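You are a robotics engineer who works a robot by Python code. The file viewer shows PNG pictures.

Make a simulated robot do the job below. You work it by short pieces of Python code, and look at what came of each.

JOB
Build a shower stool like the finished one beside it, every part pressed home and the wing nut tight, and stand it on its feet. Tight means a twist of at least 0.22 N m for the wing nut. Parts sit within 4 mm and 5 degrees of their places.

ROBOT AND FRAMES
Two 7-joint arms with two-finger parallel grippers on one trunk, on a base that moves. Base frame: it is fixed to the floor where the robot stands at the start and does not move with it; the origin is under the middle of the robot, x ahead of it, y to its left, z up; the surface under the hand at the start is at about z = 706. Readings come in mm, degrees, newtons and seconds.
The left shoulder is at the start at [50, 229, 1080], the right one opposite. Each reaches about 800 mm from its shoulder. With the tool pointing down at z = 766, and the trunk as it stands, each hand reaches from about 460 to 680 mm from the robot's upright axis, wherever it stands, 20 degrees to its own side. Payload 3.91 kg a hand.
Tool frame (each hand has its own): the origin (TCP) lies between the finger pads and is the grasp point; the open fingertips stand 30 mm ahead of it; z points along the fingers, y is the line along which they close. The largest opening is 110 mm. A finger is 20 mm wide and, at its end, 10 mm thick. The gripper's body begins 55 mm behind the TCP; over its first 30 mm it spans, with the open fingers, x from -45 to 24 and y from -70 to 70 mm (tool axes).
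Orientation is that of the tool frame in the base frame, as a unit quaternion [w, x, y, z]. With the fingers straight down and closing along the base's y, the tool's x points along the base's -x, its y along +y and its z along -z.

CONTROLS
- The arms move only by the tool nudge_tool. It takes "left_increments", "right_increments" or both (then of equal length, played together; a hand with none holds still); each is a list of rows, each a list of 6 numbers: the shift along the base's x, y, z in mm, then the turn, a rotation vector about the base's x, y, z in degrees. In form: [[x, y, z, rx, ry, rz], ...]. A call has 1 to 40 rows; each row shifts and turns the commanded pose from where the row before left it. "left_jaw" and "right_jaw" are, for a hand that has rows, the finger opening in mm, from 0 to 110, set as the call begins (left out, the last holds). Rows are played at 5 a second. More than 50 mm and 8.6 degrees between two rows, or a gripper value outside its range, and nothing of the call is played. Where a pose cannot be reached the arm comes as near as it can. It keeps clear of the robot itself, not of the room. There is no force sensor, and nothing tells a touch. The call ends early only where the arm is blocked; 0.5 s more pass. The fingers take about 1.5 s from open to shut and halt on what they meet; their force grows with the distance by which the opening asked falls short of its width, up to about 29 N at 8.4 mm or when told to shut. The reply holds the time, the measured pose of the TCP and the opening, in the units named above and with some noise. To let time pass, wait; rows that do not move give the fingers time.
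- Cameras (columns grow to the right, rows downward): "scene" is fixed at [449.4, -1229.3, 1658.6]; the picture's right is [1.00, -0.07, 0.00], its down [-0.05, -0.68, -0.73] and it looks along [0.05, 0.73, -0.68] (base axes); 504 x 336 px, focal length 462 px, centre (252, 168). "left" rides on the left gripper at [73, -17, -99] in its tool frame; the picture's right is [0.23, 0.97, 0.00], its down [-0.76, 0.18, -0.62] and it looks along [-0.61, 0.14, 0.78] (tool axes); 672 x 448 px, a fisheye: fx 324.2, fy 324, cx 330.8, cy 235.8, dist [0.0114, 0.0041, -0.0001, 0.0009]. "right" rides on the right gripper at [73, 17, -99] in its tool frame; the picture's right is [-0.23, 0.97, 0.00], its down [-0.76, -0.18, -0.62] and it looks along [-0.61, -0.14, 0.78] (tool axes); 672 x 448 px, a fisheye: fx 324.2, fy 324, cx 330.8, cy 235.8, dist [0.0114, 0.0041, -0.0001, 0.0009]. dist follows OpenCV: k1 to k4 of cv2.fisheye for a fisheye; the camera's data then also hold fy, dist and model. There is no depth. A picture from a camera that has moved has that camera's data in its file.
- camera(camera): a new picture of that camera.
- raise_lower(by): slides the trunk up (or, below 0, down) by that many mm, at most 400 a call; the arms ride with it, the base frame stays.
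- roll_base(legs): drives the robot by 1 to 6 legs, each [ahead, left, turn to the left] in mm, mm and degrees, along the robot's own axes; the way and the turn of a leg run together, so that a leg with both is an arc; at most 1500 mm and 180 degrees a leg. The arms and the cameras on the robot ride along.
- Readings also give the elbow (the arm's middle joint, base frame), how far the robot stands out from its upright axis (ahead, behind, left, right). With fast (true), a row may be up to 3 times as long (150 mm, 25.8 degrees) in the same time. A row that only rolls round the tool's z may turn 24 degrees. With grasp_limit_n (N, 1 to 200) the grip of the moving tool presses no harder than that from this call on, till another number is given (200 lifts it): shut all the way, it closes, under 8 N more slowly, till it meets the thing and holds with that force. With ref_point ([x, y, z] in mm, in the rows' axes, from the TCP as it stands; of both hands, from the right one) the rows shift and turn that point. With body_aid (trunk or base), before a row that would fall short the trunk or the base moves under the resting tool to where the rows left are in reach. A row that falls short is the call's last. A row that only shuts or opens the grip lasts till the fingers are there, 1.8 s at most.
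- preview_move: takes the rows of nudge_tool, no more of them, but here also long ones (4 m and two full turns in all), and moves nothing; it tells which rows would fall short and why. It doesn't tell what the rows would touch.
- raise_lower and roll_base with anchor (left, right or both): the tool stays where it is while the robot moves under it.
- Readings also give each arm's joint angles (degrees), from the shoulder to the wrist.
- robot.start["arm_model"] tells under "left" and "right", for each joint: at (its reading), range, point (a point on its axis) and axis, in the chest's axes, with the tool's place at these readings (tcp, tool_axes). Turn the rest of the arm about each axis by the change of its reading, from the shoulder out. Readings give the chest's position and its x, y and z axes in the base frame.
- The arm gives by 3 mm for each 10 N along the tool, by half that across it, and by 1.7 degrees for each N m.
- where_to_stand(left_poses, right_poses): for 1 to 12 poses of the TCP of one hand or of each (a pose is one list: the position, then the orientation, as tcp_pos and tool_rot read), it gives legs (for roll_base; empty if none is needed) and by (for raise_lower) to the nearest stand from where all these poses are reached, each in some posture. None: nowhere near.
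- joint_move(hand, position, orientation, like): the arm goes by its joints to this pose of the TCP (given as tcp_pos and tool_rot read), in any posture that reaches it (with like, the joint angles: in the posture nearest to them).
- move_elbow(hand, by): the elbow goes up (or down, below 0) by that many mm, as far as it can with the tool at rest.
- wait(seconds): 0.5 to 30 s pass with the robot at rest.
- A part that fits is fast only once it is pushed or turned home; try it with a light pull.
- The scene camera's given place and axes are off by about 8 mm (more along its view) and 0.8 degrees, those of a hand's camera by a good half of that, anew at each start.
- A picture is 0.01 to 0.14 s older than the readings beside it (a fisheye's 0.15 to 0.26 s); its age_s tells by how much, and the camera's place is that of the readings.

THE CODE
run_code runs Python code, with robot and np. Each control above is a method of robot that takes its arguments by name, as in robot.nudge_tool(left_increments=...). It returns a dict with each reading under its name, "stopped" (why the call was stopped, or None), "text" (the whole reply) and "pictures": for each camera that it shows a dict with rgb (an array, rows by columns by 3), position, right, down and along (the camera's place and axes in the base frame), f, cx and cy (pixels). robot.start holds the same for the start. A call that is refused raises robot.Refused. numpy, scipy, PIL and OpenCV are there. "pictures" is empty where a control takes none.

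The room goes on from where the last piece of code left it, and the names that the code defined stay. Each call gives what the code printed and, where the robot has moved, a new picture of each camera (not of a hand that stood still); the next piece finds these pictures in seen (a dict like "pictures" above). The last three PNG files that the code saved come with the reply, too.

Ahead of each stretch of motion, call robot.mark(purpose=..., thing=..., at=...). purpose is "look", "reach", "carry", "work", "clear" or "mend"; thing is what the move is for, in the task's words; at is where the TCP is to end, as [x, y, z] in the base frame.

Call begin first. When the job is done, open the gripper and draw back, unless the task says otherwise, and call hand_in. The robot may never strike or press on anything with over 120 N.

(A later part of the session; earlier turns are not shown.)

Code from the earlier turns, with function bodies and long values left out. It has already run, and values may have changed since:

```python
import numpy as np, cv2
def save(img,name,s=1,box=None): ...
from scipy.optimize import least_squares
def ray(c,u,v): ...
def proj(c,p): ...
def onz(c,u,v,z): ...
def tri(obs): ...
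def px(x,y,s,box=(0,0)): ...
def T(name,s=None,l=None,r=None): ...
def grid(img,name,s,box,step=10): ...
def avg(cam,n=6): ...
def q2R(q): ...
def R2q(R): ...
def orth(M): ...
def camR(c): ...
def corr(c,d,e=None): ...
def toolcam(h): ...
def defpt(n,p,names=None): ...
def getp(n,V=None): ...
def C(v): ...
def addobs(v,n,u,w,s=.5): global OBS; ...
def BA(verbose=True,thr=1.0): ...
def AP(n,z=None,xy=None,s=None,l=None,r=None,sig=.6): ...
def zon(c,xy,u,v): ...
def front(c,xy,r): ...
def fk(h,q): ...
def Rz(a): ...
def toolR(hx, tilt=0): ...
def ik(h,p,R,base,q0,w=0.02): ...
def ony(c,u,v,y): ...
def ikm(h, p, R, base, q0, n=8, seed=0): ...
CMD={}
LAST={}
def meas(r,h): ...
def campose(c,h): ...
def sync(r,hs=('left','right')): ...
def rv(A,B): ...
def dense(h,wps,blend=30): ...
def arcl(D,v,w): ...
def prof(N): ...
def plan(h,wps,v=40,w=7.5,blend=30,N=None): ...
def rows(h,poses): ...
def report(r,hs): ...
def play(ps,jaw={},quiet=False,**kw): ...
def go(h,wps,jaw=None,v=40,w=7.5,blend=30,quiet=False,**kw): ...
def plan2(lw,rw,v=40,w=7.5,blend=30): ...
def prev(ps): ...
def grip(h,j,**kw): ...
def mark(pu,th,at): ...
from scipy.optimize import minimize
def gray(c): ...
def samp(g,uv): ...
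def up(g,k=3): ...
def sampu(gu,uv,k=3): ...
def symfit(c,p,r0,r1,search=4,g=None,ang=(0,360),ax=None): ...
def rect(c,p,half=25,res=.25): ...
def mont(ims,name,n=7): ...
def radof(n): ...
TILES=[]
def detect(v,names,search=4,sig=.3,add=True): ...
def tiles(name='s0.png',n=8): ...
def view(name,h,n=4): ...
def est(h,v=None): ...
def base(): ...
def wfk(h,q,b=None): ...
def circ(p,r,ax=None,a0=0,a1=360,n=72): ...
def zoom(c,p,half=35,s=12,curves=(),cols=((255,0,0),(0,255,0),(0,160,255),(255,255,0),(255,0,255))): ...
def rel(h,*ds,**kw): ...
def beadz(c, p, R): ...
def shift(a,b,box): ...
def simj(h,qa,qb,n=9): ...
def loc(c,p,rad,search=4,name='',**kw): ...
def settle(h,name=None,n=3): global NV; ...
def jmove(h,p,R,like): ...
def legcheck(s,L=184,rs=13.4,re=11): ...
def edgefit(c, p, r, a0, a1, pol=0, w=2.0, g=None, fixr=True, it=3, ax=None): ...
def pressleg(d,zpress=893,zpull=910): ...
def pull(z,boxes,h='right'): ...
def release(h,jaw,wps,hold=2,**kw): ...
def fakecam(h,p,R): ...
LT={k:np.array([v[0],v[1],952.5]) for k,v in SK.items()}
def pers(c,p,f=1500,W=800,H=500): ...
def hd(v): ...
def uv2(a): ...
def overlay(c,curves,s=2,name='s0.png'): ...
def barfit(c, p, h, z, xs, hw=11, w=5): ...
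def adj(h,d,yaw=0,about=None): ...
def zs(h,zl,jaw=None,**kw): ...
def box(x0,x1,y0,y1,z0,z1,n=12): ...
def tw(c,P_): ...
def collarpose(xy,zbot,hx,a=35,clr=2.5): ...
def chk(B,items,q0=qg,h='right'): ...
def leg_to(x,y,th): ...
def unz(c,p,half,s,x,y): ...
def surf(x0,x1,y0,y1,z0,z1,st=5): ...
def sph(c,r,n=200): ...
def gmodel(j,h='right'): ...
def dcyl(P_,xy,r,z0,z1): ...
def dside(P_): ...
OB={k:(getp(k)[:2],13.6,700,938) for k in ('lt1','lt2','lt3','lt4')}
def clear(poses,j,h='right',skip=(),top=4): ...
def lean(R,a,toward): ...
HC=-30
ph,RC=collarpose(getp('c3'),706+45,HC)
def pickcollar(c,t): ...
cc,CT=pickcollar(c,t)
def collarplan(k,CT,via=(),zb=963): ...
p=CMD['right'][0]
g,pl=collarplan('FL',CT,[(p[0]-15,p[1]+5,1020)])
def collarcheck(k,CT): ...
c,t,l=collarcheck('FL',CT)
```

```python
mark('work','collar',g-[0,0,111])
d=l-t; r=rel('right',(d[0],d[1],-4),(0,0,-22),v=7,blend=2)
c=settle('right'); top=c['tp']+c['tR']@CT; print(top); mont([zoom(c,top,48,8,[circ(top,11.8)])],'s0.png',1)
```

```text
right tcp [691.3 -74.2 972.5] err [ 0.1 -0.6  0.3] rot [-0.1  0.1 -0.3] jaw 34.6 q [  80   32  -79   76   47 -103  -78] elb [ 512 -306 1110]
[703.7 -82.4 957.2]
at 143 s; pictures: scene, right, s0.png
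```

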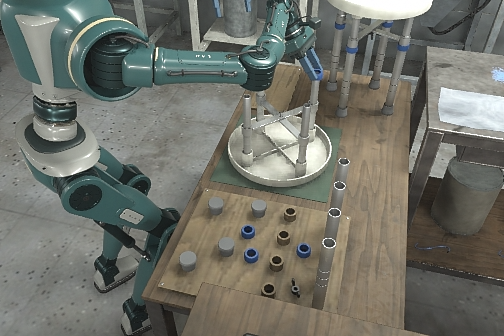

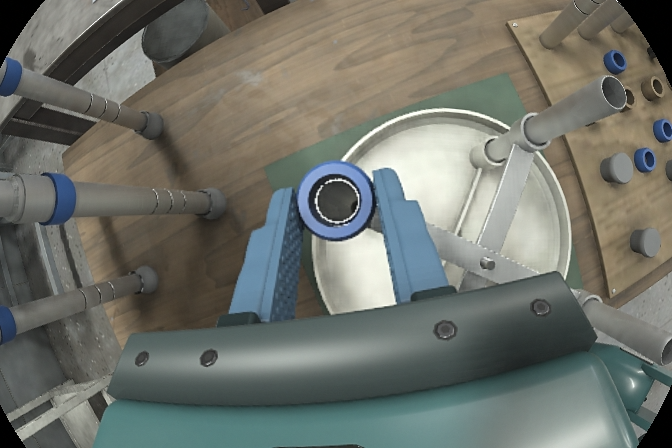

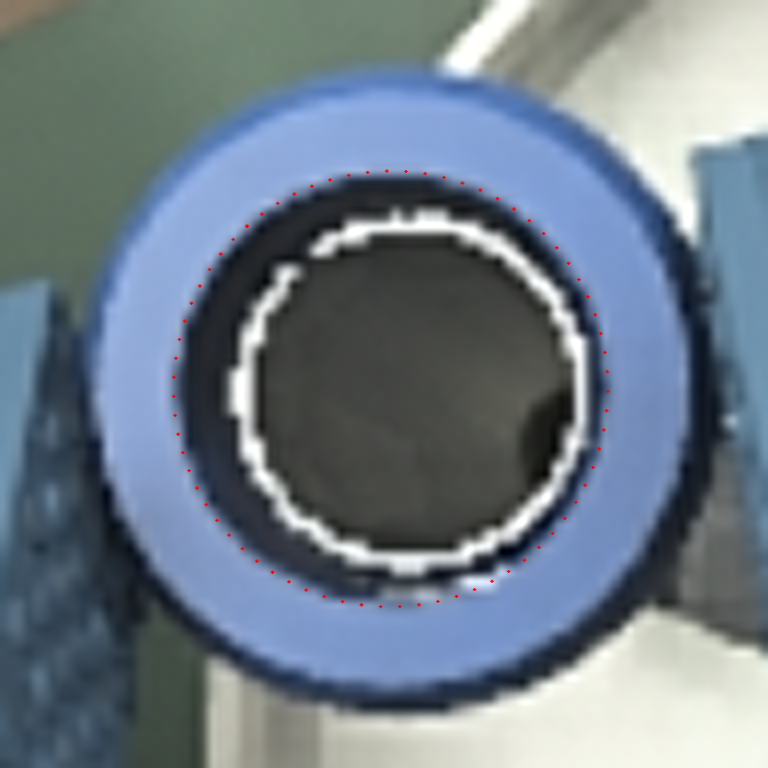

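```python
def presscollar(c,CT,F=35,pull=5.5):
    p,R=CMD['right']; top=(c['tp']+c['tR']@CT)[2]; z0=p[2]-(top-872.3); f=uv2(HC)
    ps=[(np.array([p[0],p[1],z]),R) for z in p[2]+(z0-p[2])*np.array([.1,.3,.54,.76,.91,.98])]
    ps+=[(np.array([p[0],p[1],z0])+k*F*(np.array([0,0,-.25])+.07*f),R) for k in (.3,.65,.9,1)]
    r=play({'right':ps}); a=settle('right'); print('collar top at',a['tp']+a['tR']@CT)
    return a,np.array([p[0],p[1],z0])
a,pz=presscollar(c,CT)
```

```text
right tcp [689.7 -74.2 885.8] err [-3.6  0.7  7.2] rot [-0.2 -0.1 -0.3] jaw 34.6 q [ 72  31 -81  72  42 -95 -74] elb [ 504 -304 1070]
collar top at [703.1 -80.3 870.9]
at 146 s; pictures: scene, right
```

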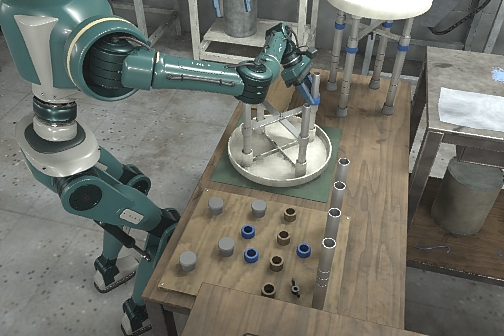

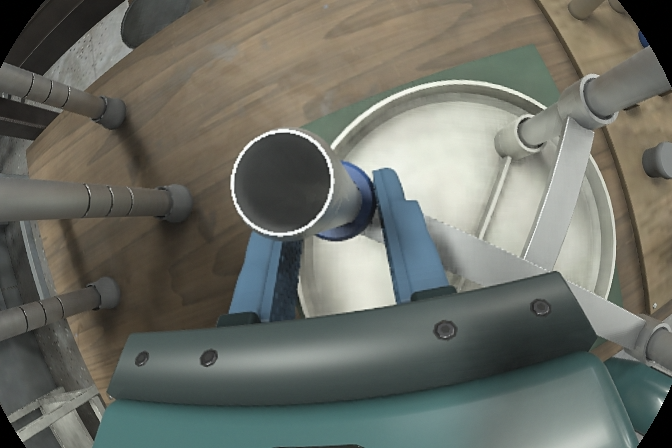

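```python
def rimsize(c):
    g=gray(c); gu=up(g); best=None; th=np.radians(np.arange(0,360,4.))
    def f(x): return -sampu(gu,np.stack([x[0]+x[2]*np.cos(th),x[1]+x[3]*np.sin(th)],-1)).mean()
    b=min((f((u,v,r_,r_*1.05)),u,v,r_) for u in range(272,304,2) for v in range(176,194,2) for r_ in np.arange(42,56,1.))
    return minimize(f,[b[1],b[2],b[3],b[3]*1.05],method='Nelder-Mead').x
def pullcollar(a,pz,up_=4.5):
    R=CMD['right'][1]; p0=CMD['right'][0]
    r=play({'right':[((p0+pz)/2,R),(pz,R),(pz+[0,0,up_],R)]}); b=settle('right')
    print('z',a['tp'][2].round(1),b['tp'][2].round(1),'rim',rimsize(a),rimsize(b),'socket',shift(a,b,(490,110,550,165)),'collar',shift(a,b,(340,160,380,240)))
    return b
b=pullcollar(a,pz)
```

```text
right tcp [689.4 -73.8 887. ] err [-1.8 -0.2 -4.8] rot [ 0.2  0.4 -0.2] jaw 34.6 q [ 73  31 -81  73  42 -96 -74] elb [ 504 -304 1070]
z 886.4 888.8 rim [281.8 182.3  50.   51.7] [285.5 189.5  50.3  52.1] socket (-1.17, -1.98) collar (0.08, 0.16)
at 148 s; pictures: scene, right
```

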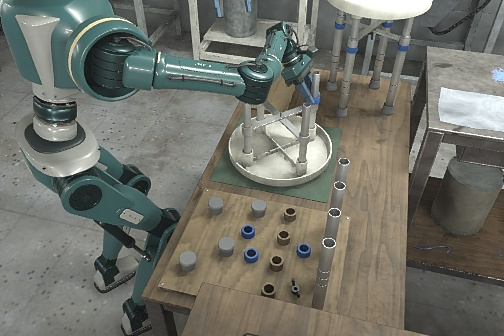

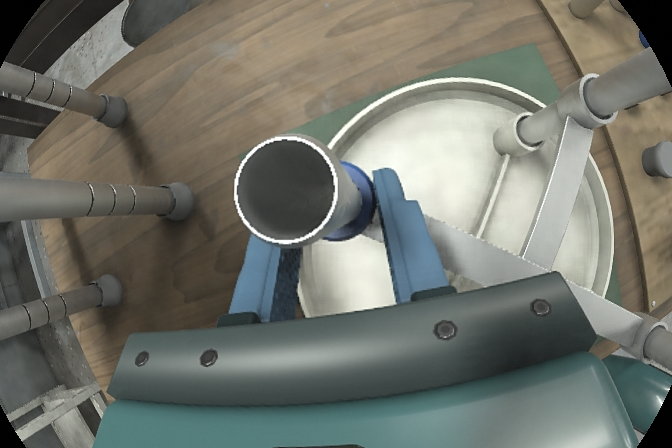

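```python
def nextcollar(pz,k):
    R=CMD['right'][1]; r=play({'right':[(pz+[0,0,1.5],R),(pz-[0,0,1.5],R)]},quiet=True)
    ph,_=collarpose(getp(k),706+40,HC); p=CMD['right'][0]
    pl=[CMD['right']]*2+plan('right',[(p[0]-8,p[1]+4,1025),(ph[0]-25,ph[1]+20,1025),ph],v=46,blend=[40,110])
    tx=robot.preview_move(right_increments=rows('right',pl))['text']; cl_=clear(pl[2:],50,skip=(k,)); print(len(pl),tx,cl_)
    if tx.startswith('every') and cl_[0][1]>8:
        mark('reach','collar',collarpose(getp(k),706,HC)[0])
        r=play({'right':pl},{'right':50}); c=settle('right'); t=loc(c,getp(k),(10,19),6,name=k); tiles(); return c,t
c,t=nextcollar(pz,'c4')
```

```text
21 every row is in reach [('finger-FL', 12.4), ('body-FL', 18.7), ('finger-lt2', 28.1), ('finger-cuput3', 37.4)]
right tcp [ 607.3 -522.   776.9] err [-0.7 -0.3 -1.9] rot [-0.   0.  -0.4] jaw 49.8 q [  68   97 -116  106   28  -48  -67] elb [ 360 -606 1152]
c4 [ 621.2 -528.6  725.6] d [1.2 0.  0. ] (np.float64(11.8), np.float64(16.2)) 286
at 154 s; pictures: scene, right, s0.png
```

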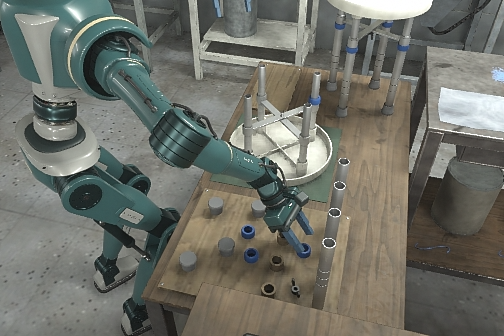

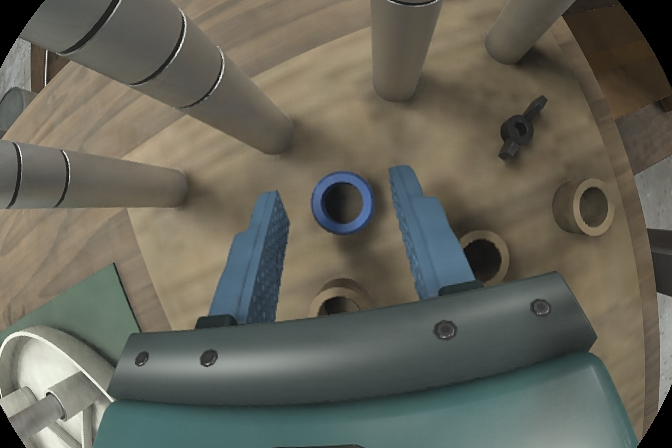

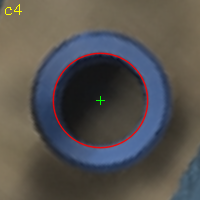

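```python
cNut=c
def carrycollar(k,kk,CT,via):
    g,pl=collarplan(k,CT,via)
    tx=robot.preview_move(right_increments=rows('right',pl))['text']; cl_=clear(pl,35,skip=(kk,)); print(len(pl),tx,cl_)
    if tx.startswith('every') and cl_[0][1]>8 and 33<LAST['right_gripper_width']<36.5:
        mark('carry','collar',g-[0,0,111]); r=play({'right':pl}); return collarcheck(k,CT)
cc,CT=pickcollar(c,t); p=CMD['right'][0]
c,t,l=carrycollar('FR','c4',CT,[(p[0]-10,p[1]+20,1020)])
```

```text
right tcp [ 608.2 -521.5  741.5] err [-0.9  0.   2.7] rot [-0.   0.1 -0.3] jaw 49.9 q [  65   91 -119  100   23  -44  -58] elb [ 387 -588 1139]
right tcp [ 608.7 -522.   740.1] err [-0.4 -0.5  1.3] rot [-0.1 -0.2 -0.4] jaw 33.9 q [  65   91 -119  100   23  -44  -57] elb [ 387 -588 1139]
held [ 620.  -530.2  725.6] d [-1.2 -1.6  0. ] (np.float64(11.4), np.float64(12.6)) 180
in tool [ 3.8 -0.2 19.5]
15 every row is in reach [('finger-FR', 14.9), ('finger-cuput2', 26.7), ('finger-cuput3', 28.4), ('finger-lt2', 28.7)]
right tcp [ 639.2 -232.3  996.1] err [-0.1 -1.1 -0.3] rot [-0.1 -0.1  0.1] jaw 33.9 q [  78   63  -76  112   52 -107  -74] elb [ 483 -469 1121]
collar (array([ 650.7, -238.2,  983.5]), 11.8, np.float64(0.3173229513370014)) leg (array([ 654.3, -234.6,  952.5]), np.float64(129.28782350434045), (np.float64(8.6), np.float64(9.8))) rot [-0.1 -0.1  0.1]
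at 160 s; pictures: scene, right, s0.png
```

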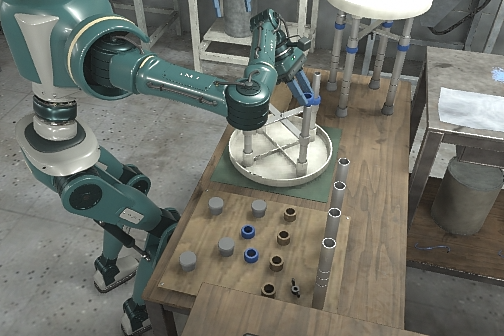

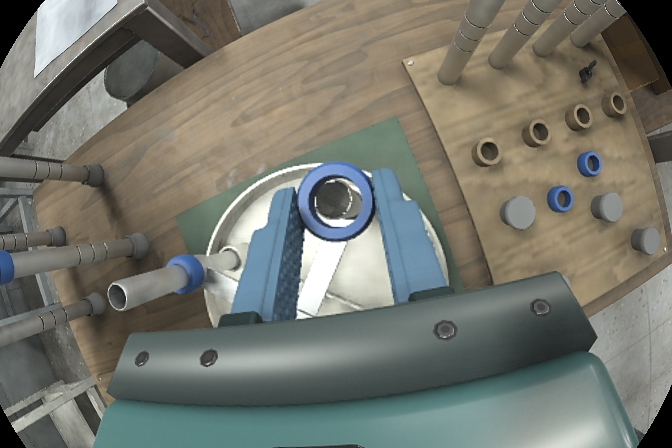

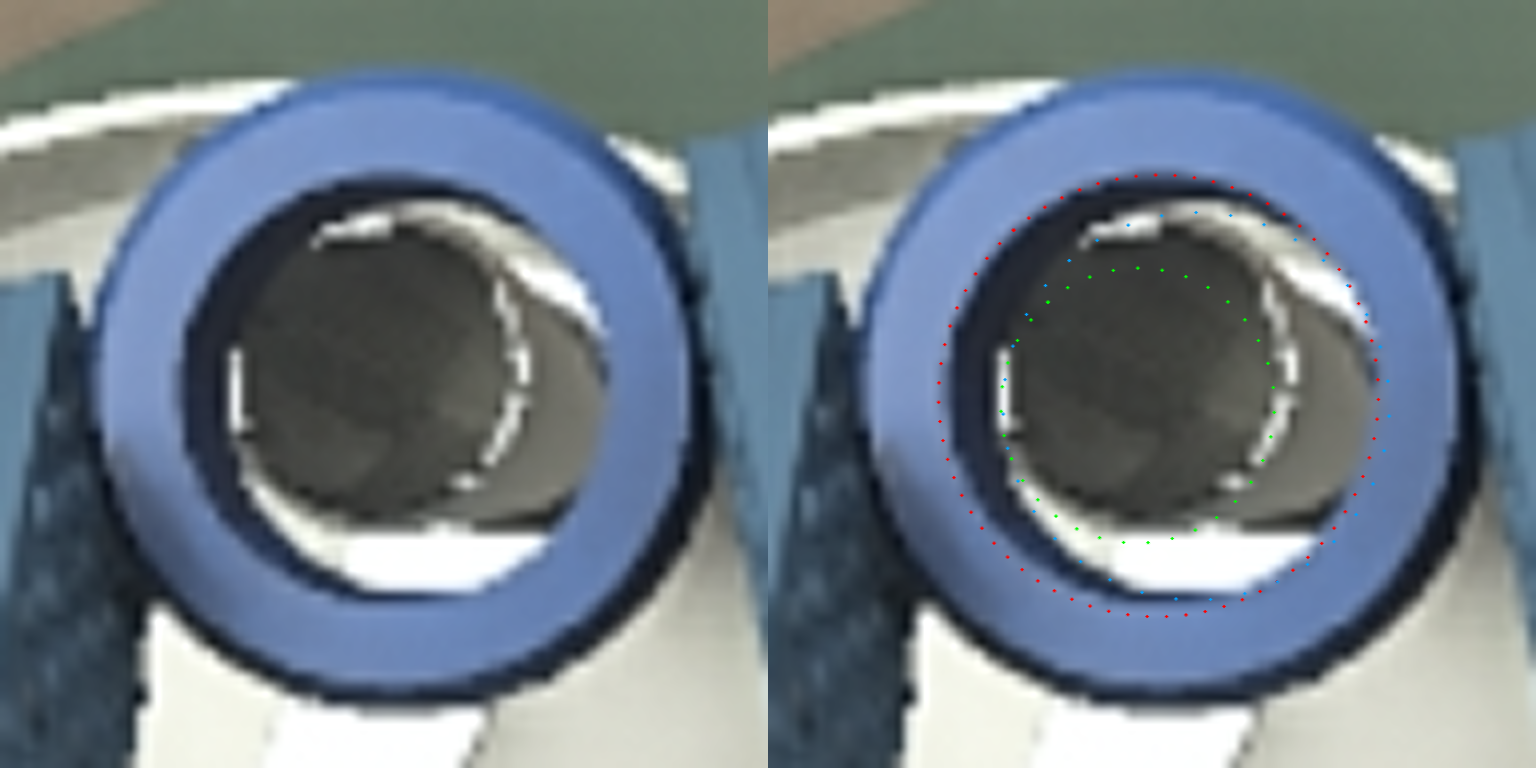

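```python
def ridgefit(c,p,r,search=5,a0=0,a1=360,d=1.1):
    gu=up(gray(c)); K=[circ([0,0,0],rr,a0=a0,a1=a1,n=90) for rr in (r-d,r,r+d)]; p=np.array(p,float)
    def f(x):
        I=[sampu(gu,proj(c,p+[x[0],x[1],0]+k)) for k in K]; v=np.minimum(I[1]-I[0],(I[1]-I[2])*2+5); return -np.mean(np.sign(v)*np.abs(v)**.7)
    gs=np.arange(-search,search+.01,.5); b=min((f((x,y)),x,y) for x in gs for y in gs)
    s_=minimize(f,b[1:],method='Nelder-Mead',options=dict(initial_simplex=np.array(b[1:])+np.array([[0,0],[.3,0],[0,.3]]),xatol=.02))
    return p+[s_.x[0],s_.x[1],0],round(-s_.fun,1)
CT0=np.array([3.2,-.4,21.3])
def collarfit(c,k):
    top=c['tp']+c['tR']@CT0; bl=c['rgb'][...,2].astype(float)-c['rgb'][...,0]
    t=edgefit(c,top,11.7,0,360,1,1.5,g=bl,fixr=False); l=ridgefit(c,LT[k],9.5,6); print('collar',t,'leg',l)
    mont([zoom(c,top,48,8),zoom(c,top,48,8,[circ(t[0],t[1]),circ(l[0],9.5,n=36)])],'s0.png',2); return t[0],l[0]
def collarcheck(k,CT):
    c=settle('right'); return (c,)+collarfit(c,k)
t,l=collarfit(c,'FR')
```

```text
collar (array([ 651.2, -238.4,  981.6]), np.float64(11.529615584628122), np.float64(0.10119385461389131)) leg (array([ 653.9, -235.1,  952.5]), np.float64(3.8))
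at 160 s; pictures: s0.png
```

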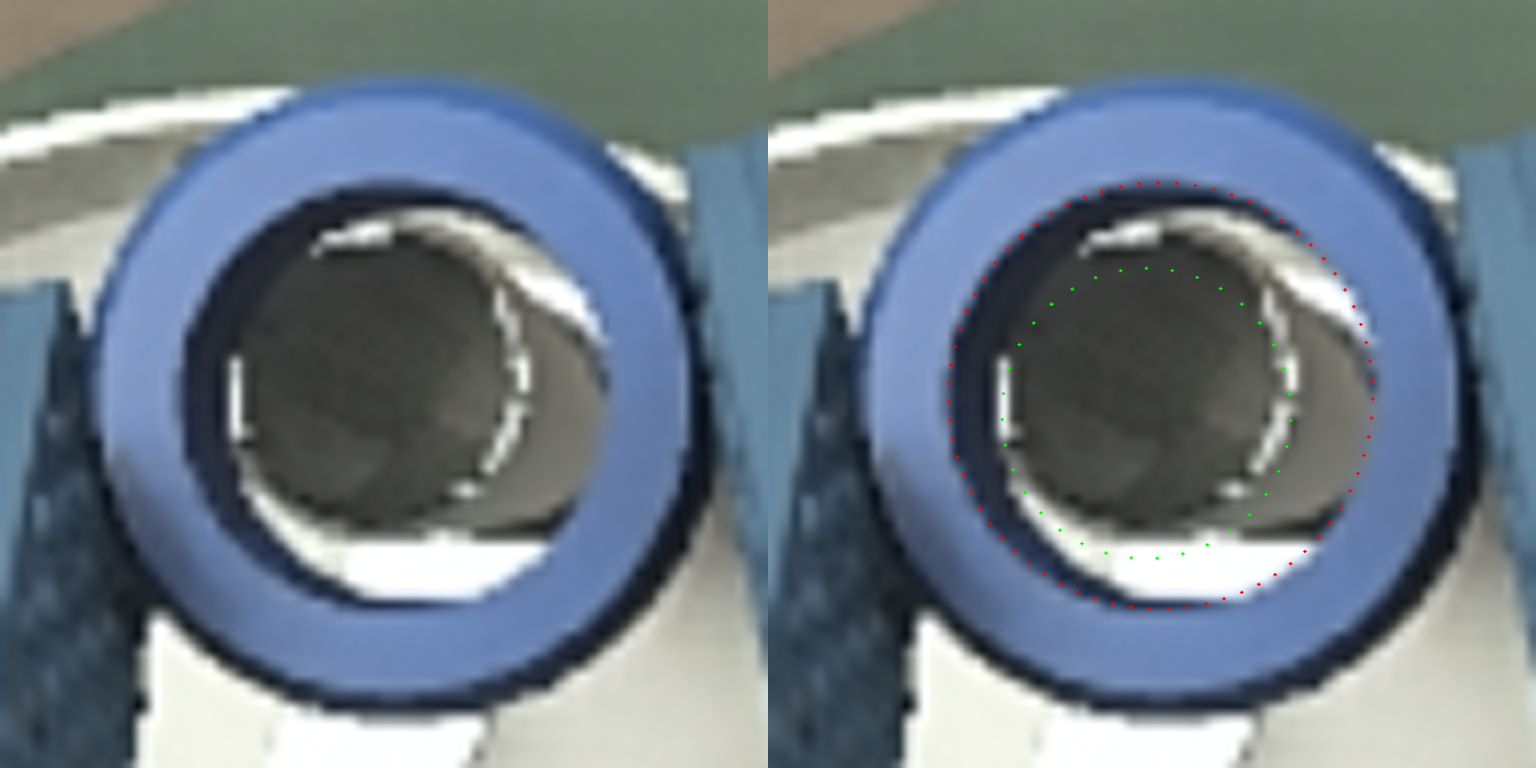

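```python
top=c['tp']+c['tR']@CT0
def manual(c,ref,half,s,pts,z,r):
    Q=np.array([onz(c,*unz(c,ref,half,s,x,y),z) for x,y in pts]); s_=least_squares(lambda x:np.linalg.norm(Q[:,:2]-x,axis=1)-r,Q[:,:2].mean(0)); print('manual',s_.x,s_.fun); return np.array([*s_.x,z])
l=manual(c,top,48,8,[(355,235),(523,375),(500,300),(490,465),(465,490),(238,400),(380,532),(290,500)],952.5,9.5)
print(loc(c,LT['FL'],(7,13),6,name='FL')); cl=settle('left')
for k in ('NL','NR','FL'): loc(cl,LT[k],(7,13),6,name='L '+k)
tiles('s1.png')
mont([zoom(c,top,48,8,[circ(t,11.5),circ(l,9.5,n=36)])],'s0.png',1)
```

```text
manual [ 655.6 -236.4] [ 0.1  0.1  0.1 -0.2 -0.3 -0.3  0.4  0.2]
FL [707.2 -79.4 952.5] d [3.7 3.3 0. ] (np.float64(8.8), np.float64(10.4)) 735
[707.2 -79.4 952.5]
L NL [550.3 -31.4 952.5] d [ 4.  -0.2  0. ] (np.float64(8.4), np.float64(11.2)) 215
L NR [ 499.  -186.2  952.5] d [3.1 0.4 0. ] (np.float64(7.2), np.float64(12.0)) 52
L FL [707.9 -82.2 952.5] d [4.4 0.4 0. ] (np.float64(8.8), np.float64(12.8)) 251
at 161 s; pictures: scene, s1.png, s0.png
```

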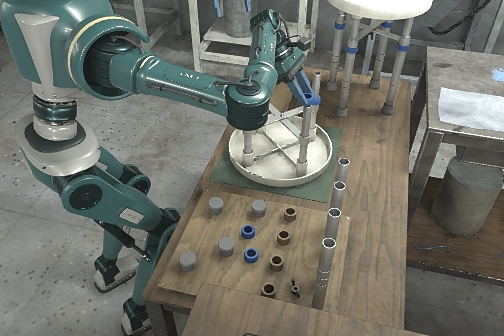

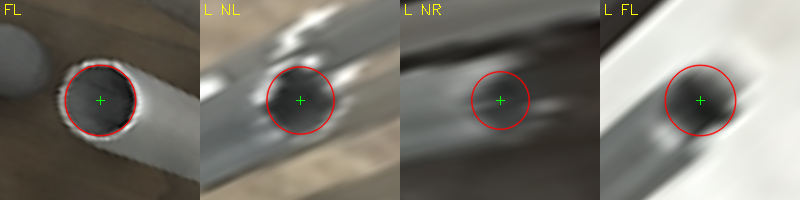

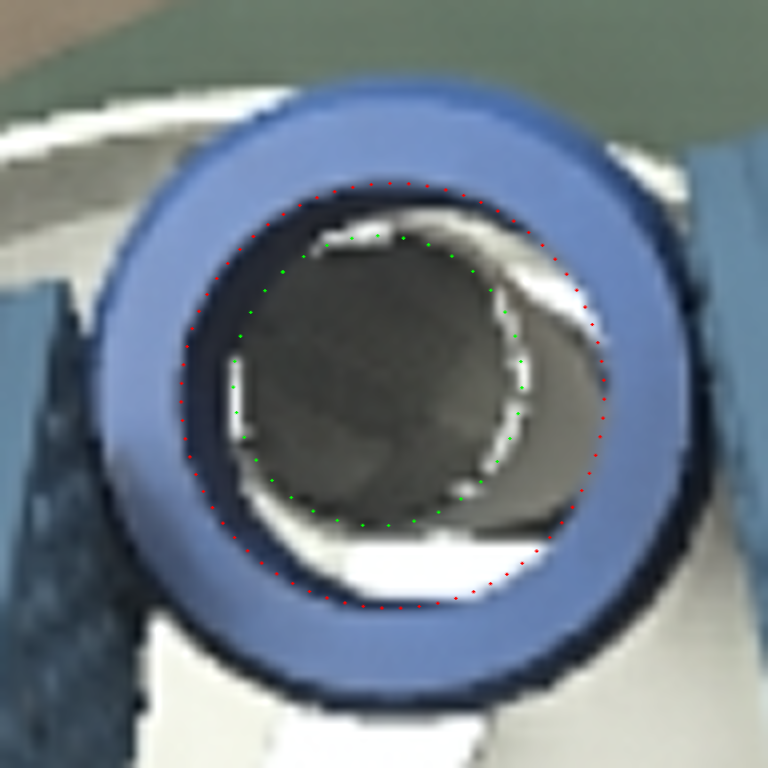

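```python
for k in LT: LT[k]=LT[k]+[3.8,1.2,0]
def putcollar(t,l):
    mark('work','collar',CMD['right'][0]-[0,0,111])
    d=l-t; r=rel('right',(d[0],d[1],-4),(0,0,-22),v=7,blend=2)
    c=settle('right'); top=c['tp']+c['tR']@CT0; bl=c['rgb'][...,2].astype(float)-c['rgb'][...,0]
    t=edgefit(c,top,11.5,0,360,1,1.5,g=bl,fixr=False); lag=c['tp'][2]-CMD['right'][0][2]; print('in hand',t[0]-top,t[1],'lag',lag)
    if np.linalg.norm(t[0]-top)<1.5 and abs(t[1]-11.55)<.25 and lag<3:
        a,pz=presscollar(c,CT0,F=35); pz[2]-=1; b=pullcollar(a,pz,4); return pz
pz=putcollar(t,l)
```

```text
right tcp [ 642.5 -228.9  969.3] err [-1.2  0.3 -1.1] rot [-0.1 -0.1  0.1] jaw 33.9 q [  75   63  -77  111   50 -104  -74] elb [ 483 -467 1115]
in hand [-0.3  0.2  0. ] 11.528904152053975 lag 0.245862011148688
right tcp [ 643.  -229.2  886. ] err [-2.8  1.2  7.1] rot [-0.2 -0.3 -0.2] jaw 33.9 q [ 68  61 -84 107  43 -94 -68] elb [ 483 -466 1095]
collar top at [ 654.9 -237.4  870.8]
right tcp [ 644.2 -229.1  885.6] err [ 0.5  0.1 -5.1] rot [ 0.   0.1 -0. ] jaw 33.4 q [ 68  61 -83 107  44 -94 -68] elb [ 481 -466 1092]
z 886.3 886.6 rim [281.3 183.2  50.   51.7] [283.2 188.5  50.2  51.8] socket (0.53, -0.18) collar (0.21, -0.29)
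at 167 s; pictures: scene, right
```

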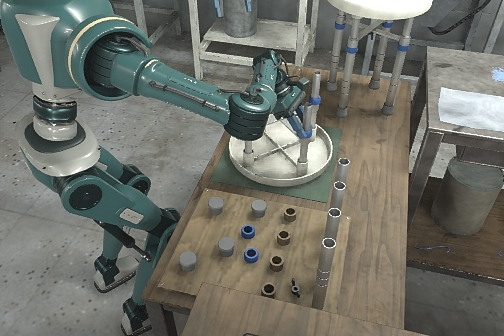

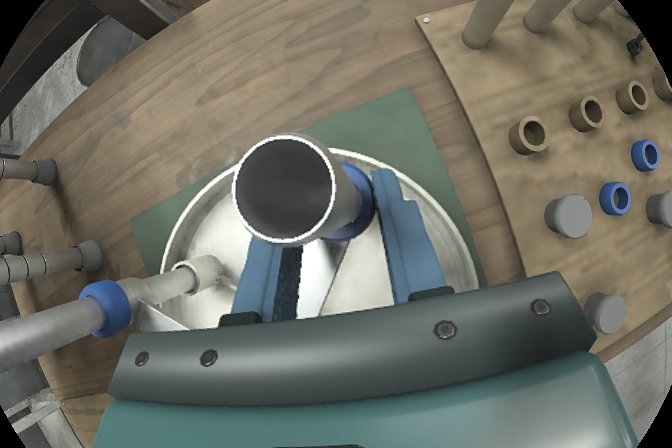

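```python
del OB['c3'],OB['c4']
c,t=nextcollar(pz,'c1')
```

```text
18 right hand would fall short: row 10, 11, 12, 13 (row 10: joint 4 at its end (1 is at the shoulder); short by 10.0 mm and 0.0 degrees; another posture of the arm reaches the last pose; with body_aid the robot looks for a place from which the rows are in reach) [('finger-FR', 10.3), ('body-FR', 14.6), ('finger-f2', 22.5), ('finger-f3', 24.3)]
Traceback (most recent call last):
  File "code76", line 3, in <module>
    c,t=nextcollar(pz,'c1')
    ^^^
TypeError: cannot unpack non-iterable NoneType object
at 167 s; pictures: scene
```

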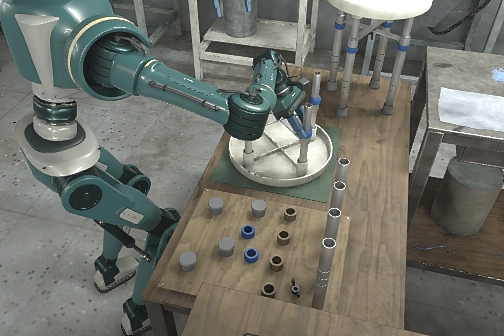

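```python
for k in LT: OB[k]=(LT[k][:2],11,700,953)
def tocollar(k,vias,blend):
    ph,_=collarpose(getp(k),706+40,HC); p=CMD['right'][0]
    pl=[CMD['right']]*2+plan('right',[(p[0]-6,p[1]+3,1025)]+vias+[ph],v=46,blend=[35]+blend)
    tx=robot.preview_move(right_increments=rows('right',pl))['text']; cl_=clear(pl[2:],50,skip=(k,)); print(len(pl),tx,cl_)
    if tx.startswith('every') and cl_[0][1]>8:
        mark('reach','collar',collarpose(getp(k),706,HC)[0])
        r=play({'right':pl},{'right':50}); c=settle('right'); t=loc(c,getp(k),(10,19),6,name=k); tiles(); return c,t
    return None,None
c,t=tocollar('c1',[(600,-420,1010)],[90])
```

```text
17 every row is in reach [('finger-FR', 13.2), ('body-FR', 16.9), ('finger-f2', 22.5), ('finger-f3', 24.3)]
right tcp [ 473.7 -452.8  778.7] err [ 1.3  0.6 -0.1] rot [0.1 0.  0. ] jaw 49.4 q [  54   97 -116  132    9  -68  -42] elb [ 365 -602 1155]
c1 [ 484.5 -460.5  725.6] d [ 0.1 -0.1  0. ] (np.float64(11.4), np.float64(16.2)) 354
at 172 s; pictures: scene, right, s0.png
```

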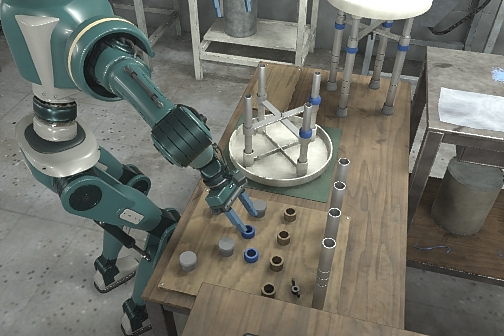

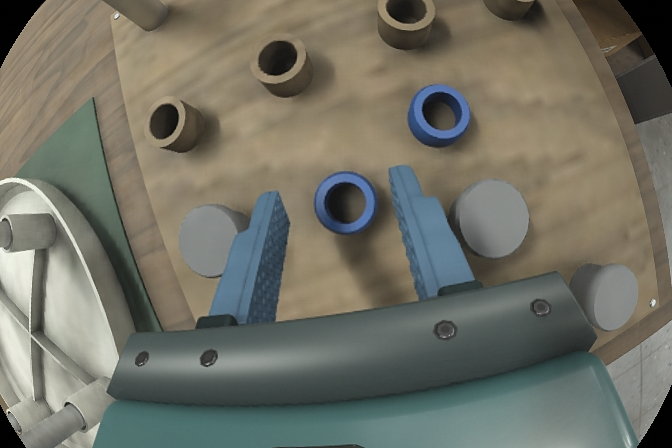

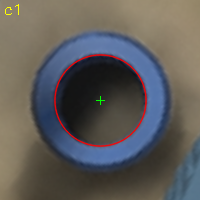

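```python
cc,CT=pickcollar(c,t); p=CMD['right'][0]
def collarplan(k,CT,via=(),zb=963):
    top=np.array([LT[k][0],LT[k][1],zb+19.6]); g=top-RC@CT
    return g,plan('right',list(via)+[(g[0],g[1],g[2]+22),g],v=44,blend=[20,70][-len(via):]+[14])
o=carrycollar('NL','c1',CT,[(p[0]+3,p[1],790),(590,-400,1030)])
if o: c,t,l=o
```

```text
right tcp [ 470.8 -453.6  740.2] err [-1.7  0.9  1.4] rot [-0.  -0.2 -0.1] jaw 49.4 q [  51   90 -118  126    5  -68  -35] elb [ 385 -589 1132]
right tcp [ 471.4 -454.5  739.2] err [-1.1  0.   0.4] rot [-0.1 -0.3 -0. ] jaw 33.7 q [  50   90 -118  126    5  -68  -35] elb [ 388 -589 1129]
held [ 484.  -460.4  725.6] d [-0.5  0.1  0. ] (np.float64(11.8), np.float64(13.0)) 264
in tool [ 3.3 -0.4 21.5]
18 every row is in reach [('finger-NL', 16.6), ('finger-f3', 21.3), ('finger-f2', 24.0), ('finger-c2', 29.4)]
right tcp [536.1 -23.7 999.8] err [-0.9 -0.8  1.5] rot [-0.1 -0.2 -0.2] jaw 33.4 q [ 106   22 -109   96   79 -101  -45] elb [ 495 -255 1222]
collar (array([549.2, -30.7, 983.4]), np.float64(11.564074520132515), np.float64(0.08279417672392124)) leg (array([551.5, -32.6, 952.5]), np.float64(0.1))
at 179 s; pictures: scene, right, s0.png
```

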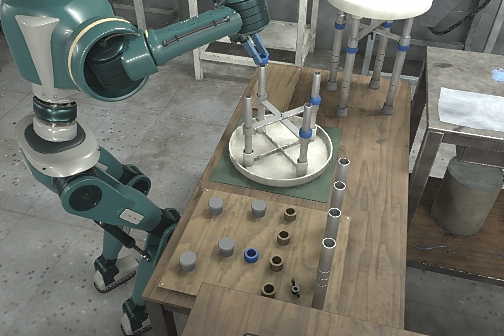

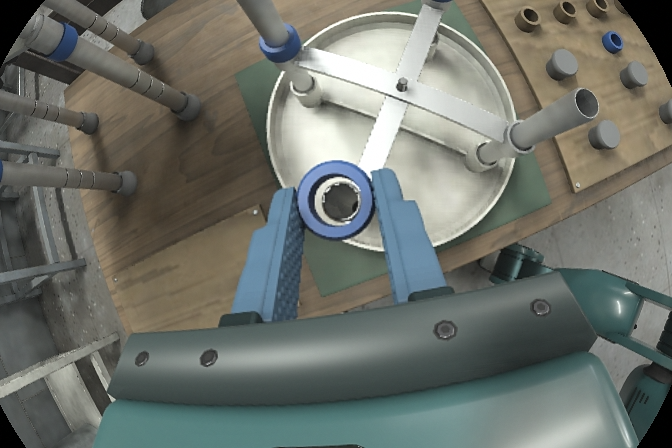

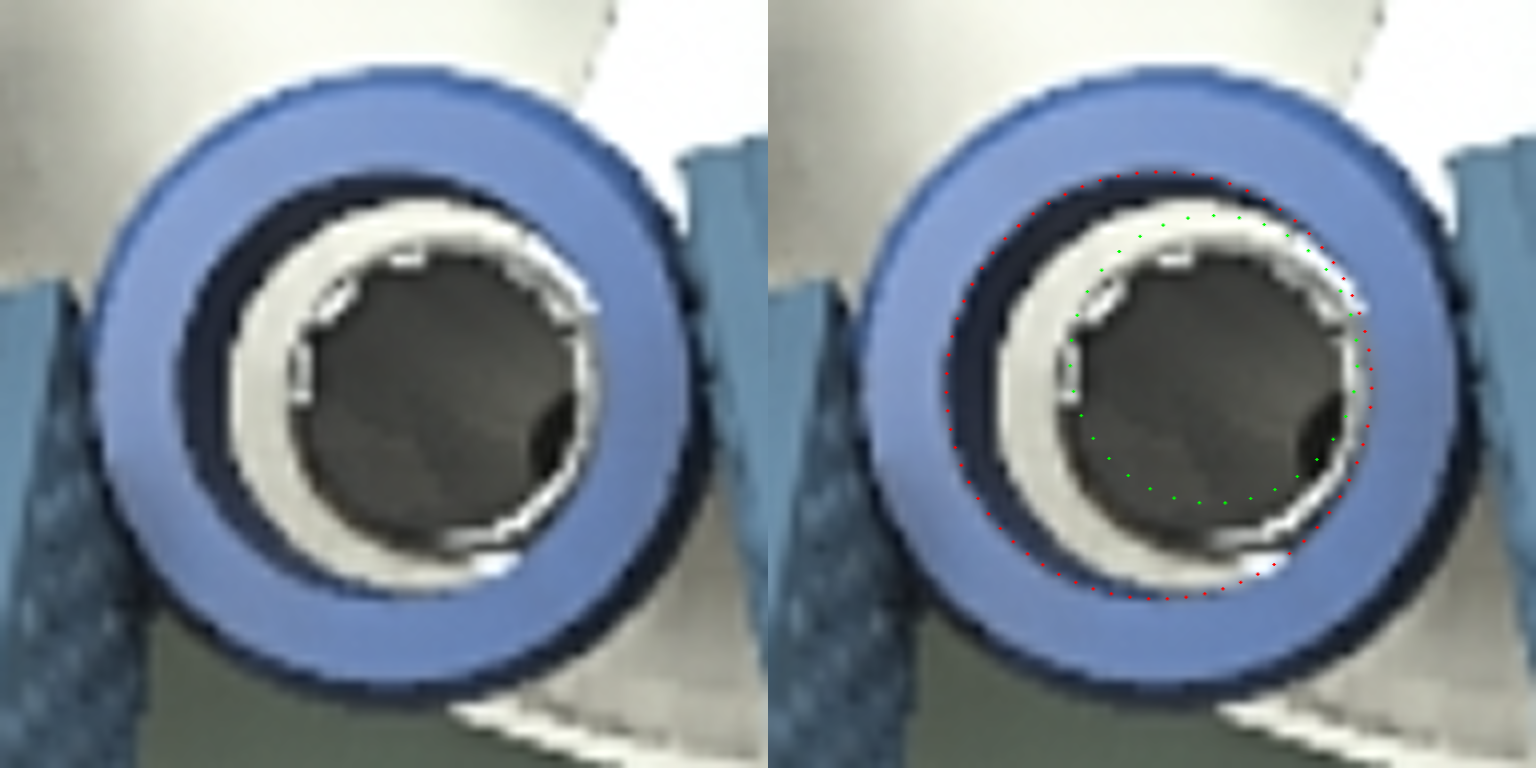

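```python
top=c['tp']+c['tR']@CT0
l=manual(c,top,48,8,[(408,259),(335,300),(302,375),(470,540),(515,527),(560,478),(583,400),(555,307)],952.5,9.5)
print(l-t); print(loc(c,LT['NR'],(7,13),6,name='NR')); TILES.clear()
pz=putcollar(t,l)
```

```text
manual [549.6 -30.7] [ 0.   0.1 -0.1 -0.   0.2 -0.1 -0.2  0.1]
[  0.4   0.  -30.9]
NR [ 499.2 -188.   952.5] d [-0.5 -2.6  0. ] (np.float64(9.2), np.float64(10.0)) 583
[ 499.2 -188.   952.5]
right tcp [537.5 -24.  972.1] err [ 0.1 -1.1 -0.2] rot [-0.1 -0.2 -0. ] jaw 33.4 q [ 103   22 -110   96   76 -100  -43] elb [ 500 -252 1207]
in hand [ 0.1 -0.1  0. ] 11.583991532879962 lag 0.6165119642915897
right tcp [537.4 -22.6 886.2] err [-2.1  1.5  7.7] rot [ 0.  -0.3 -0. ] jaw 33.4 q [  94   19 -115   92   69  -93  -39] elb [ 500 -240 1164]
collar top at [550.8 -30.3 870.7]
right tcp [536.2 -23.7 887.9] err [-1.2 -0.8 -2.3] rot [0.1 0.  0. ] jaw 33.4 q [  94   20 -115   93   69  -93  -39] elb [ 501 -240 1161]
z 886.3 887.5 rim [280.8 181.   49.7  51.6] [282.3 181.9  50.   51.7] socket (-0.65, -0.37) collar (0.01, 0.02)
at 185 s; pictures: scene, right
```

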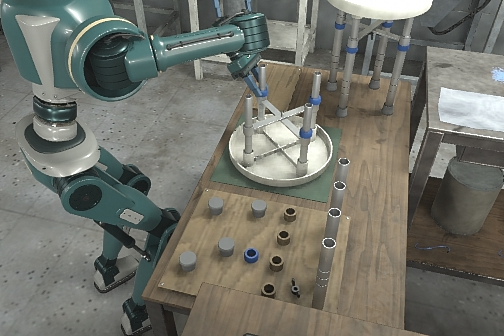

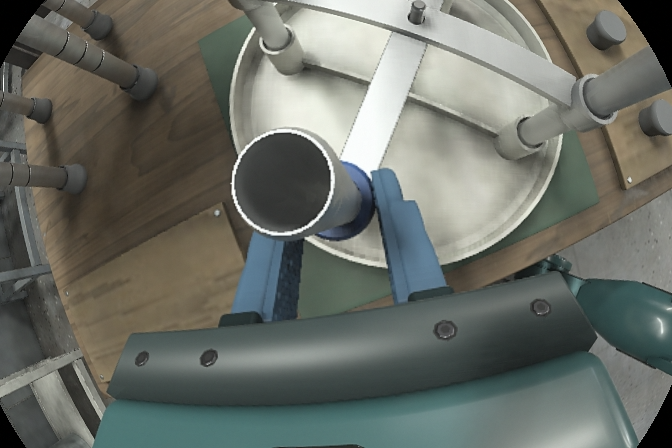

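```python
del OB['c1']; LT['NR']=np.array([499.2,-187,952.5]); LT['NL']=np.array([550,-30.8,952.5])
R=CMD['right'][1]; r=play({'right':[(pz+[0,0,2],R),(pz-[0,0,.7],R)]},quiet=True)
c,t=tocollar('c2',[(595,-420,1025)],[100])
if c is not None:
    cc,CT=pickcollar(c,t); p=CMD['right'][0]
    o=carrycollar('NR','c2',CT,[(p[0]+3,p[1],790),(585,-400,1030)])
    if o: c,t,l=o
```

```text
22 every row is in reach [('finger-NL', 13.6), ('body-NL', 17.7), ('finger-f3', 36.1), ('finger-cuput3', 50.6)]
right tcp [ 475.3 -528.3  779.2] err [-0.8  0.8  0.4] rot [ 0.  -0.2  0.1] jaw 50.5 q [ 103  132 -146  126   11  -58  -85] elb [ 186 -639 1089]
c2 [ 489.2 -535.4  725.6] d [1.  0.6 0. ] (np.float64(11.4), np.float64(16.2)) 455
right tcp [ 475.5 -530.1  739.3] err [-0.7 -0.3  0.5] rot [-0.2 -0.5  0.2] jaw 50.4 q [  81  105 -148  120    0  -54  -45] elb [ 317 -624 1146]
right tcp [ 475.4 -527.3  740.1] err [-0.8  2.5  1.3] rot [-0.1 -0.4 -0.1] jaw 34.9 q [  81  105 -147  120    0  -54  -45] elb [ 319 -626 1145]
held [ 488.2 -535.7  725.6] d [-1.  -0.3  0. ] (np.float64(11.8), np.float64(12.6)) 295
in tool [ 3.3 -0.4 20.9]
16 every row is in reach [('finger-NR', 15.5), ('finger-f3', 21.2), ('body-f3', 30.4), ('finger-cuput3', 38.3)]
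right tcp [ 485.7 -181.9  995.5] err [-0.5 -1.9 -2.4] rot [ 0.1  0.  -0.2] jaw 34.9 q [ 107   49 -108  133   75 -108  -34] elb [ 503 -402 1211]
collar (array([ 498.1, -189.6,  980.5]), np.float64(11.566811062372798), np.float64(0.018552211337915993)) leg (array([ 495.7, -190.5,  952.5]), np.float64(0.5))
at 198 s; pictures: scene, right, s0.png
```

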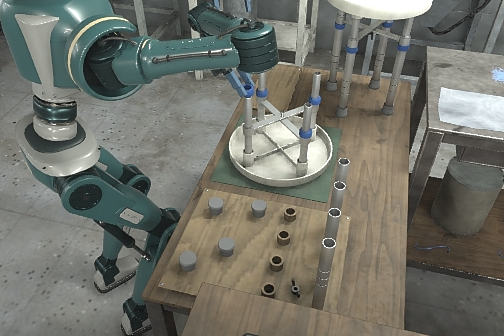

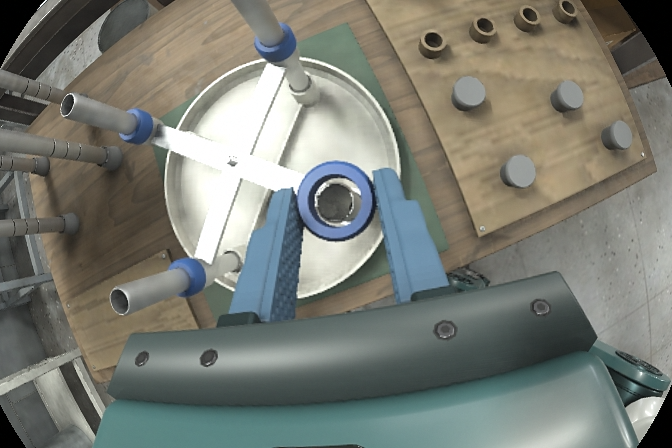

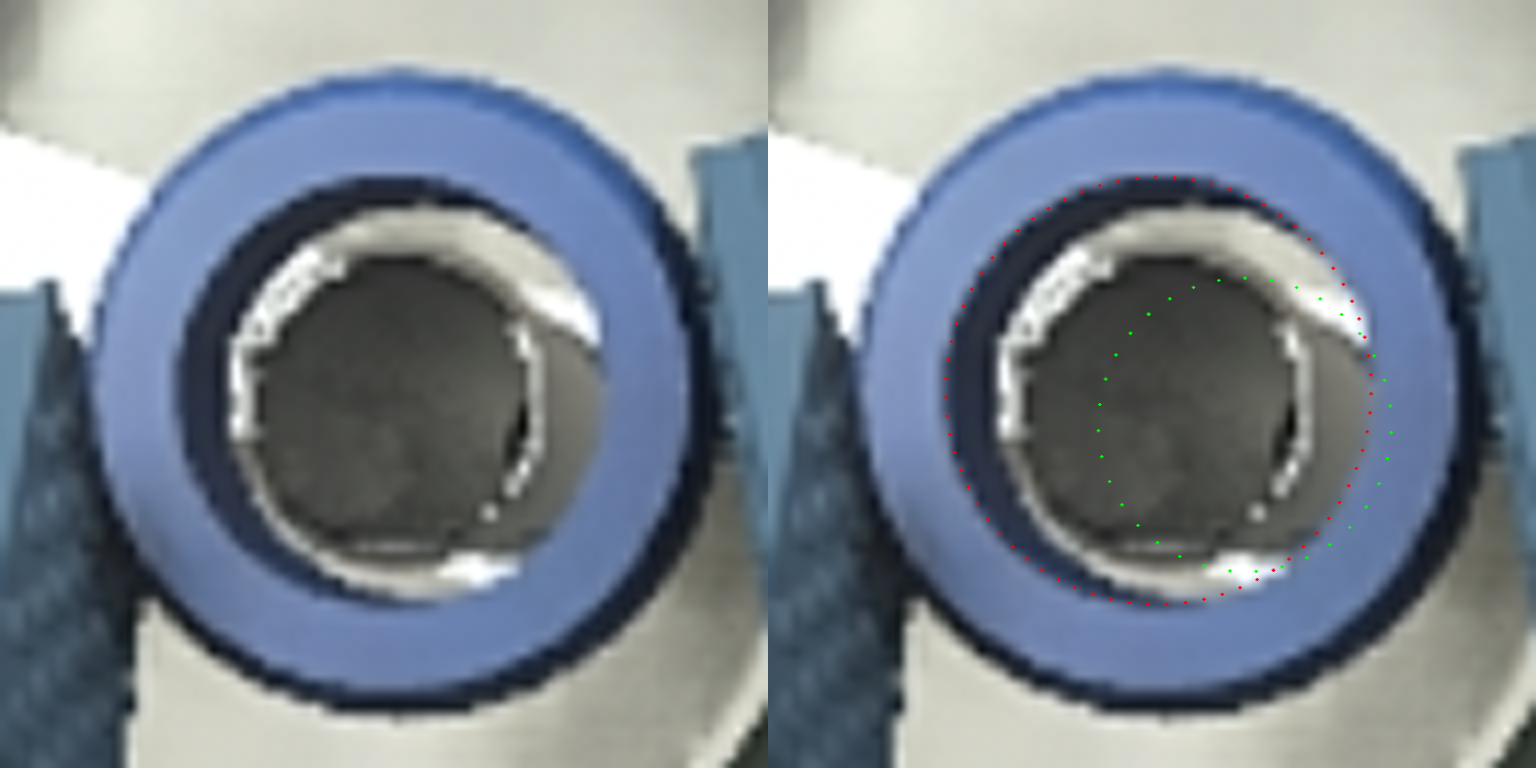

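```python
top=c['tp']+c['tR']@CT0
l=manual(c,top,48,8,[(335,268),(247,410),(390,548),(490,513),(525,468),(536,400),(522,340),(278,315)],952.5,9.5)
print(l-t); print(loc(c,LT['NL'],(7,13),6,name='NL'),loc(c,LT['FL'],(7,13),6,name='FL')); TILES.clear()
pz=putcollar(t,l)
```

```text
manual [ 500.3 -187.3] [ 0.1 -0.  -0.1  0.1  0.1 -0.1 -0.1 -0.1]
[  2.1   2.3 -28. ]
NL [550.1 -30.6 952.5] d [0.1 0.2 0. ] (np.float64(8.8), np.float64(10.0)) 518
FL [706.5 -80.5 952.5] d [-0.8  1.   0. ] (np.float64(8.8), np.float64(10.4)) 719
[550.1 -30.6 952.5] [706.5 -80.5 952.5]
right tcp [ 487.4 -177.8  972.5] err [-1.  -0.1  0.6] rot [-0.2  0.1 -0.2] jaw 34.9 q [ 108   47 -115  132   73 -103  -32] elb [ 506 -390 1214]
in hand [0.  0.1 0. ] 11.54353687058527 lag 0.6681011317475622
right tcp [ 487.2 -178.9  884.9] err [-3.3  0.   6.4] rot [-0.3 -0.5 -0.2] jaw 34.9 q [  98   43 -123  128   60  -97  -26] elb [ 514 -366 1169]
collar top at [ 499.4 -185.9  869.3]
right tcp [ 486.8 -177.7  886.1] err [-1.6  0.  -4.2] rot [ 0.1  0.1 -0.1] jaw 34.9 q [  98   43 -122  128   61  -96  -27] elb [ 513 -367 1173]
z 884.7 887.0 rim [280.6 179.4  50.7  51.7] [281.2 185.8  50.5  52.2] socket (-0.48, -2.52) collar (-0.04, 0.03)
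at 204 s; pictures: scene, right
```

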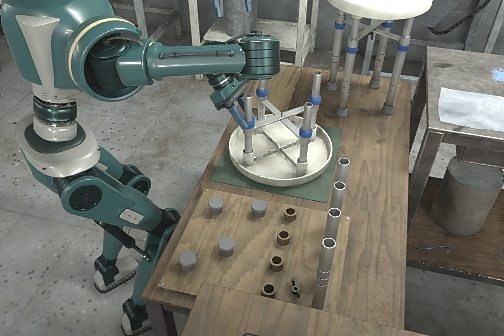

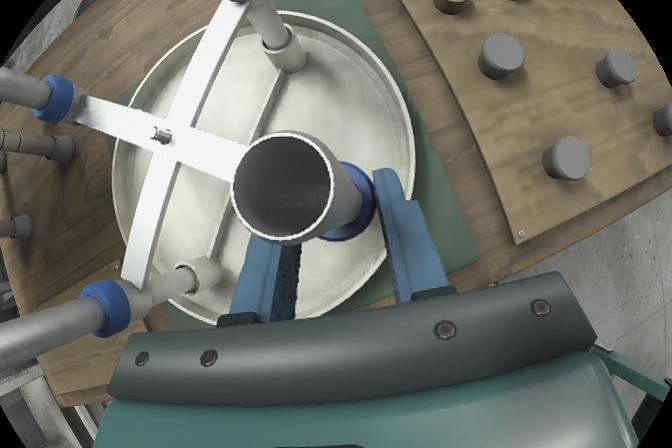

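```python
del OB['c2']
R=CMD['right'][1]; r=play({'right':[(pz+[0,0,1.5],R),(pz-[0,0,1.5],R)]},quiet=True)
u=getp('lt4'); mark('clear','collar',pz+[0,0,130])
r=grip('right',50)
r=robot.raise_lower(by=130); LAST.update(r); print(r['text'])
cl=settle('left'); cr=settle('right')
for h,c in (('left',cl),('right',cr)): CMD[h]=((c['tp']+np.array(LAST[h+'_tcp_pos']))/2,c['tR'])
RL=toolR(200)
pl=plan('right',[((560,-420,1060),toolR(265,15)),((u[0],u[1],1030),toolR(205)),((u[0],u[1],990),RL)],v=44,w=8.2,blend=[100,25])
print(len(pl),robot.preview_move(right_increments=rows('right',pl))['text'],clear(pl,50))
```

```text
right tcp [ 487.7 -177.9  884.4] err [-0.7 -0.2 -0.4] rot [-0.3 -0.  -0.5] jaw 49.7 q [  98   43 -122  128   61  -96  -26] elb [ 516 -366 1171]
time_s: 207.9
left_tcp_pos: [470.3, 182.6, 1180.1]
left_tool_rot: [0.178, 0.565, 0.796, -0.125]
left_gripper_width: 90.3
left_joint angles: [86.3, 17.1, -67.3, 61.1, 98.4, -94.7, -59.6]
left_elbow: [152.8, 272.1, 1270.2]
right_tcp_pos: [486.8, -179.2, 1013.6]
right_tool_rot: [0.079, 0.921, -0.248, 0.289]
right_gripper_width: 49.7
right_joint angles: [97.0, 42.9, -122.4, 127.6, 60.3, -96.4, -26.5]
right_elbow: [514.5, -365.3, 1299.6]
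trunk travel left (down, up): [-500.0, 3.0]
robot x, y, heading: [33.8, -175.0, 34.1]
stands out: [633.0, 295.0, 376.0, 498.0]
chest position: [34.3, -175.0, 1281.9]
chest axes: [[0.8255, 0.5645, -0.0003], [-0.5645, 0.8255, 0.0], [0.0002, 0.0002, 1.0]]
19 every row is in reach [('finger-lt4', 24.8), ('finger-NR', 33.7), ('finger-lt3', 42.8), ('finger-lt2', 93.4)]
at 209 s; pictures: scene, right, left
```

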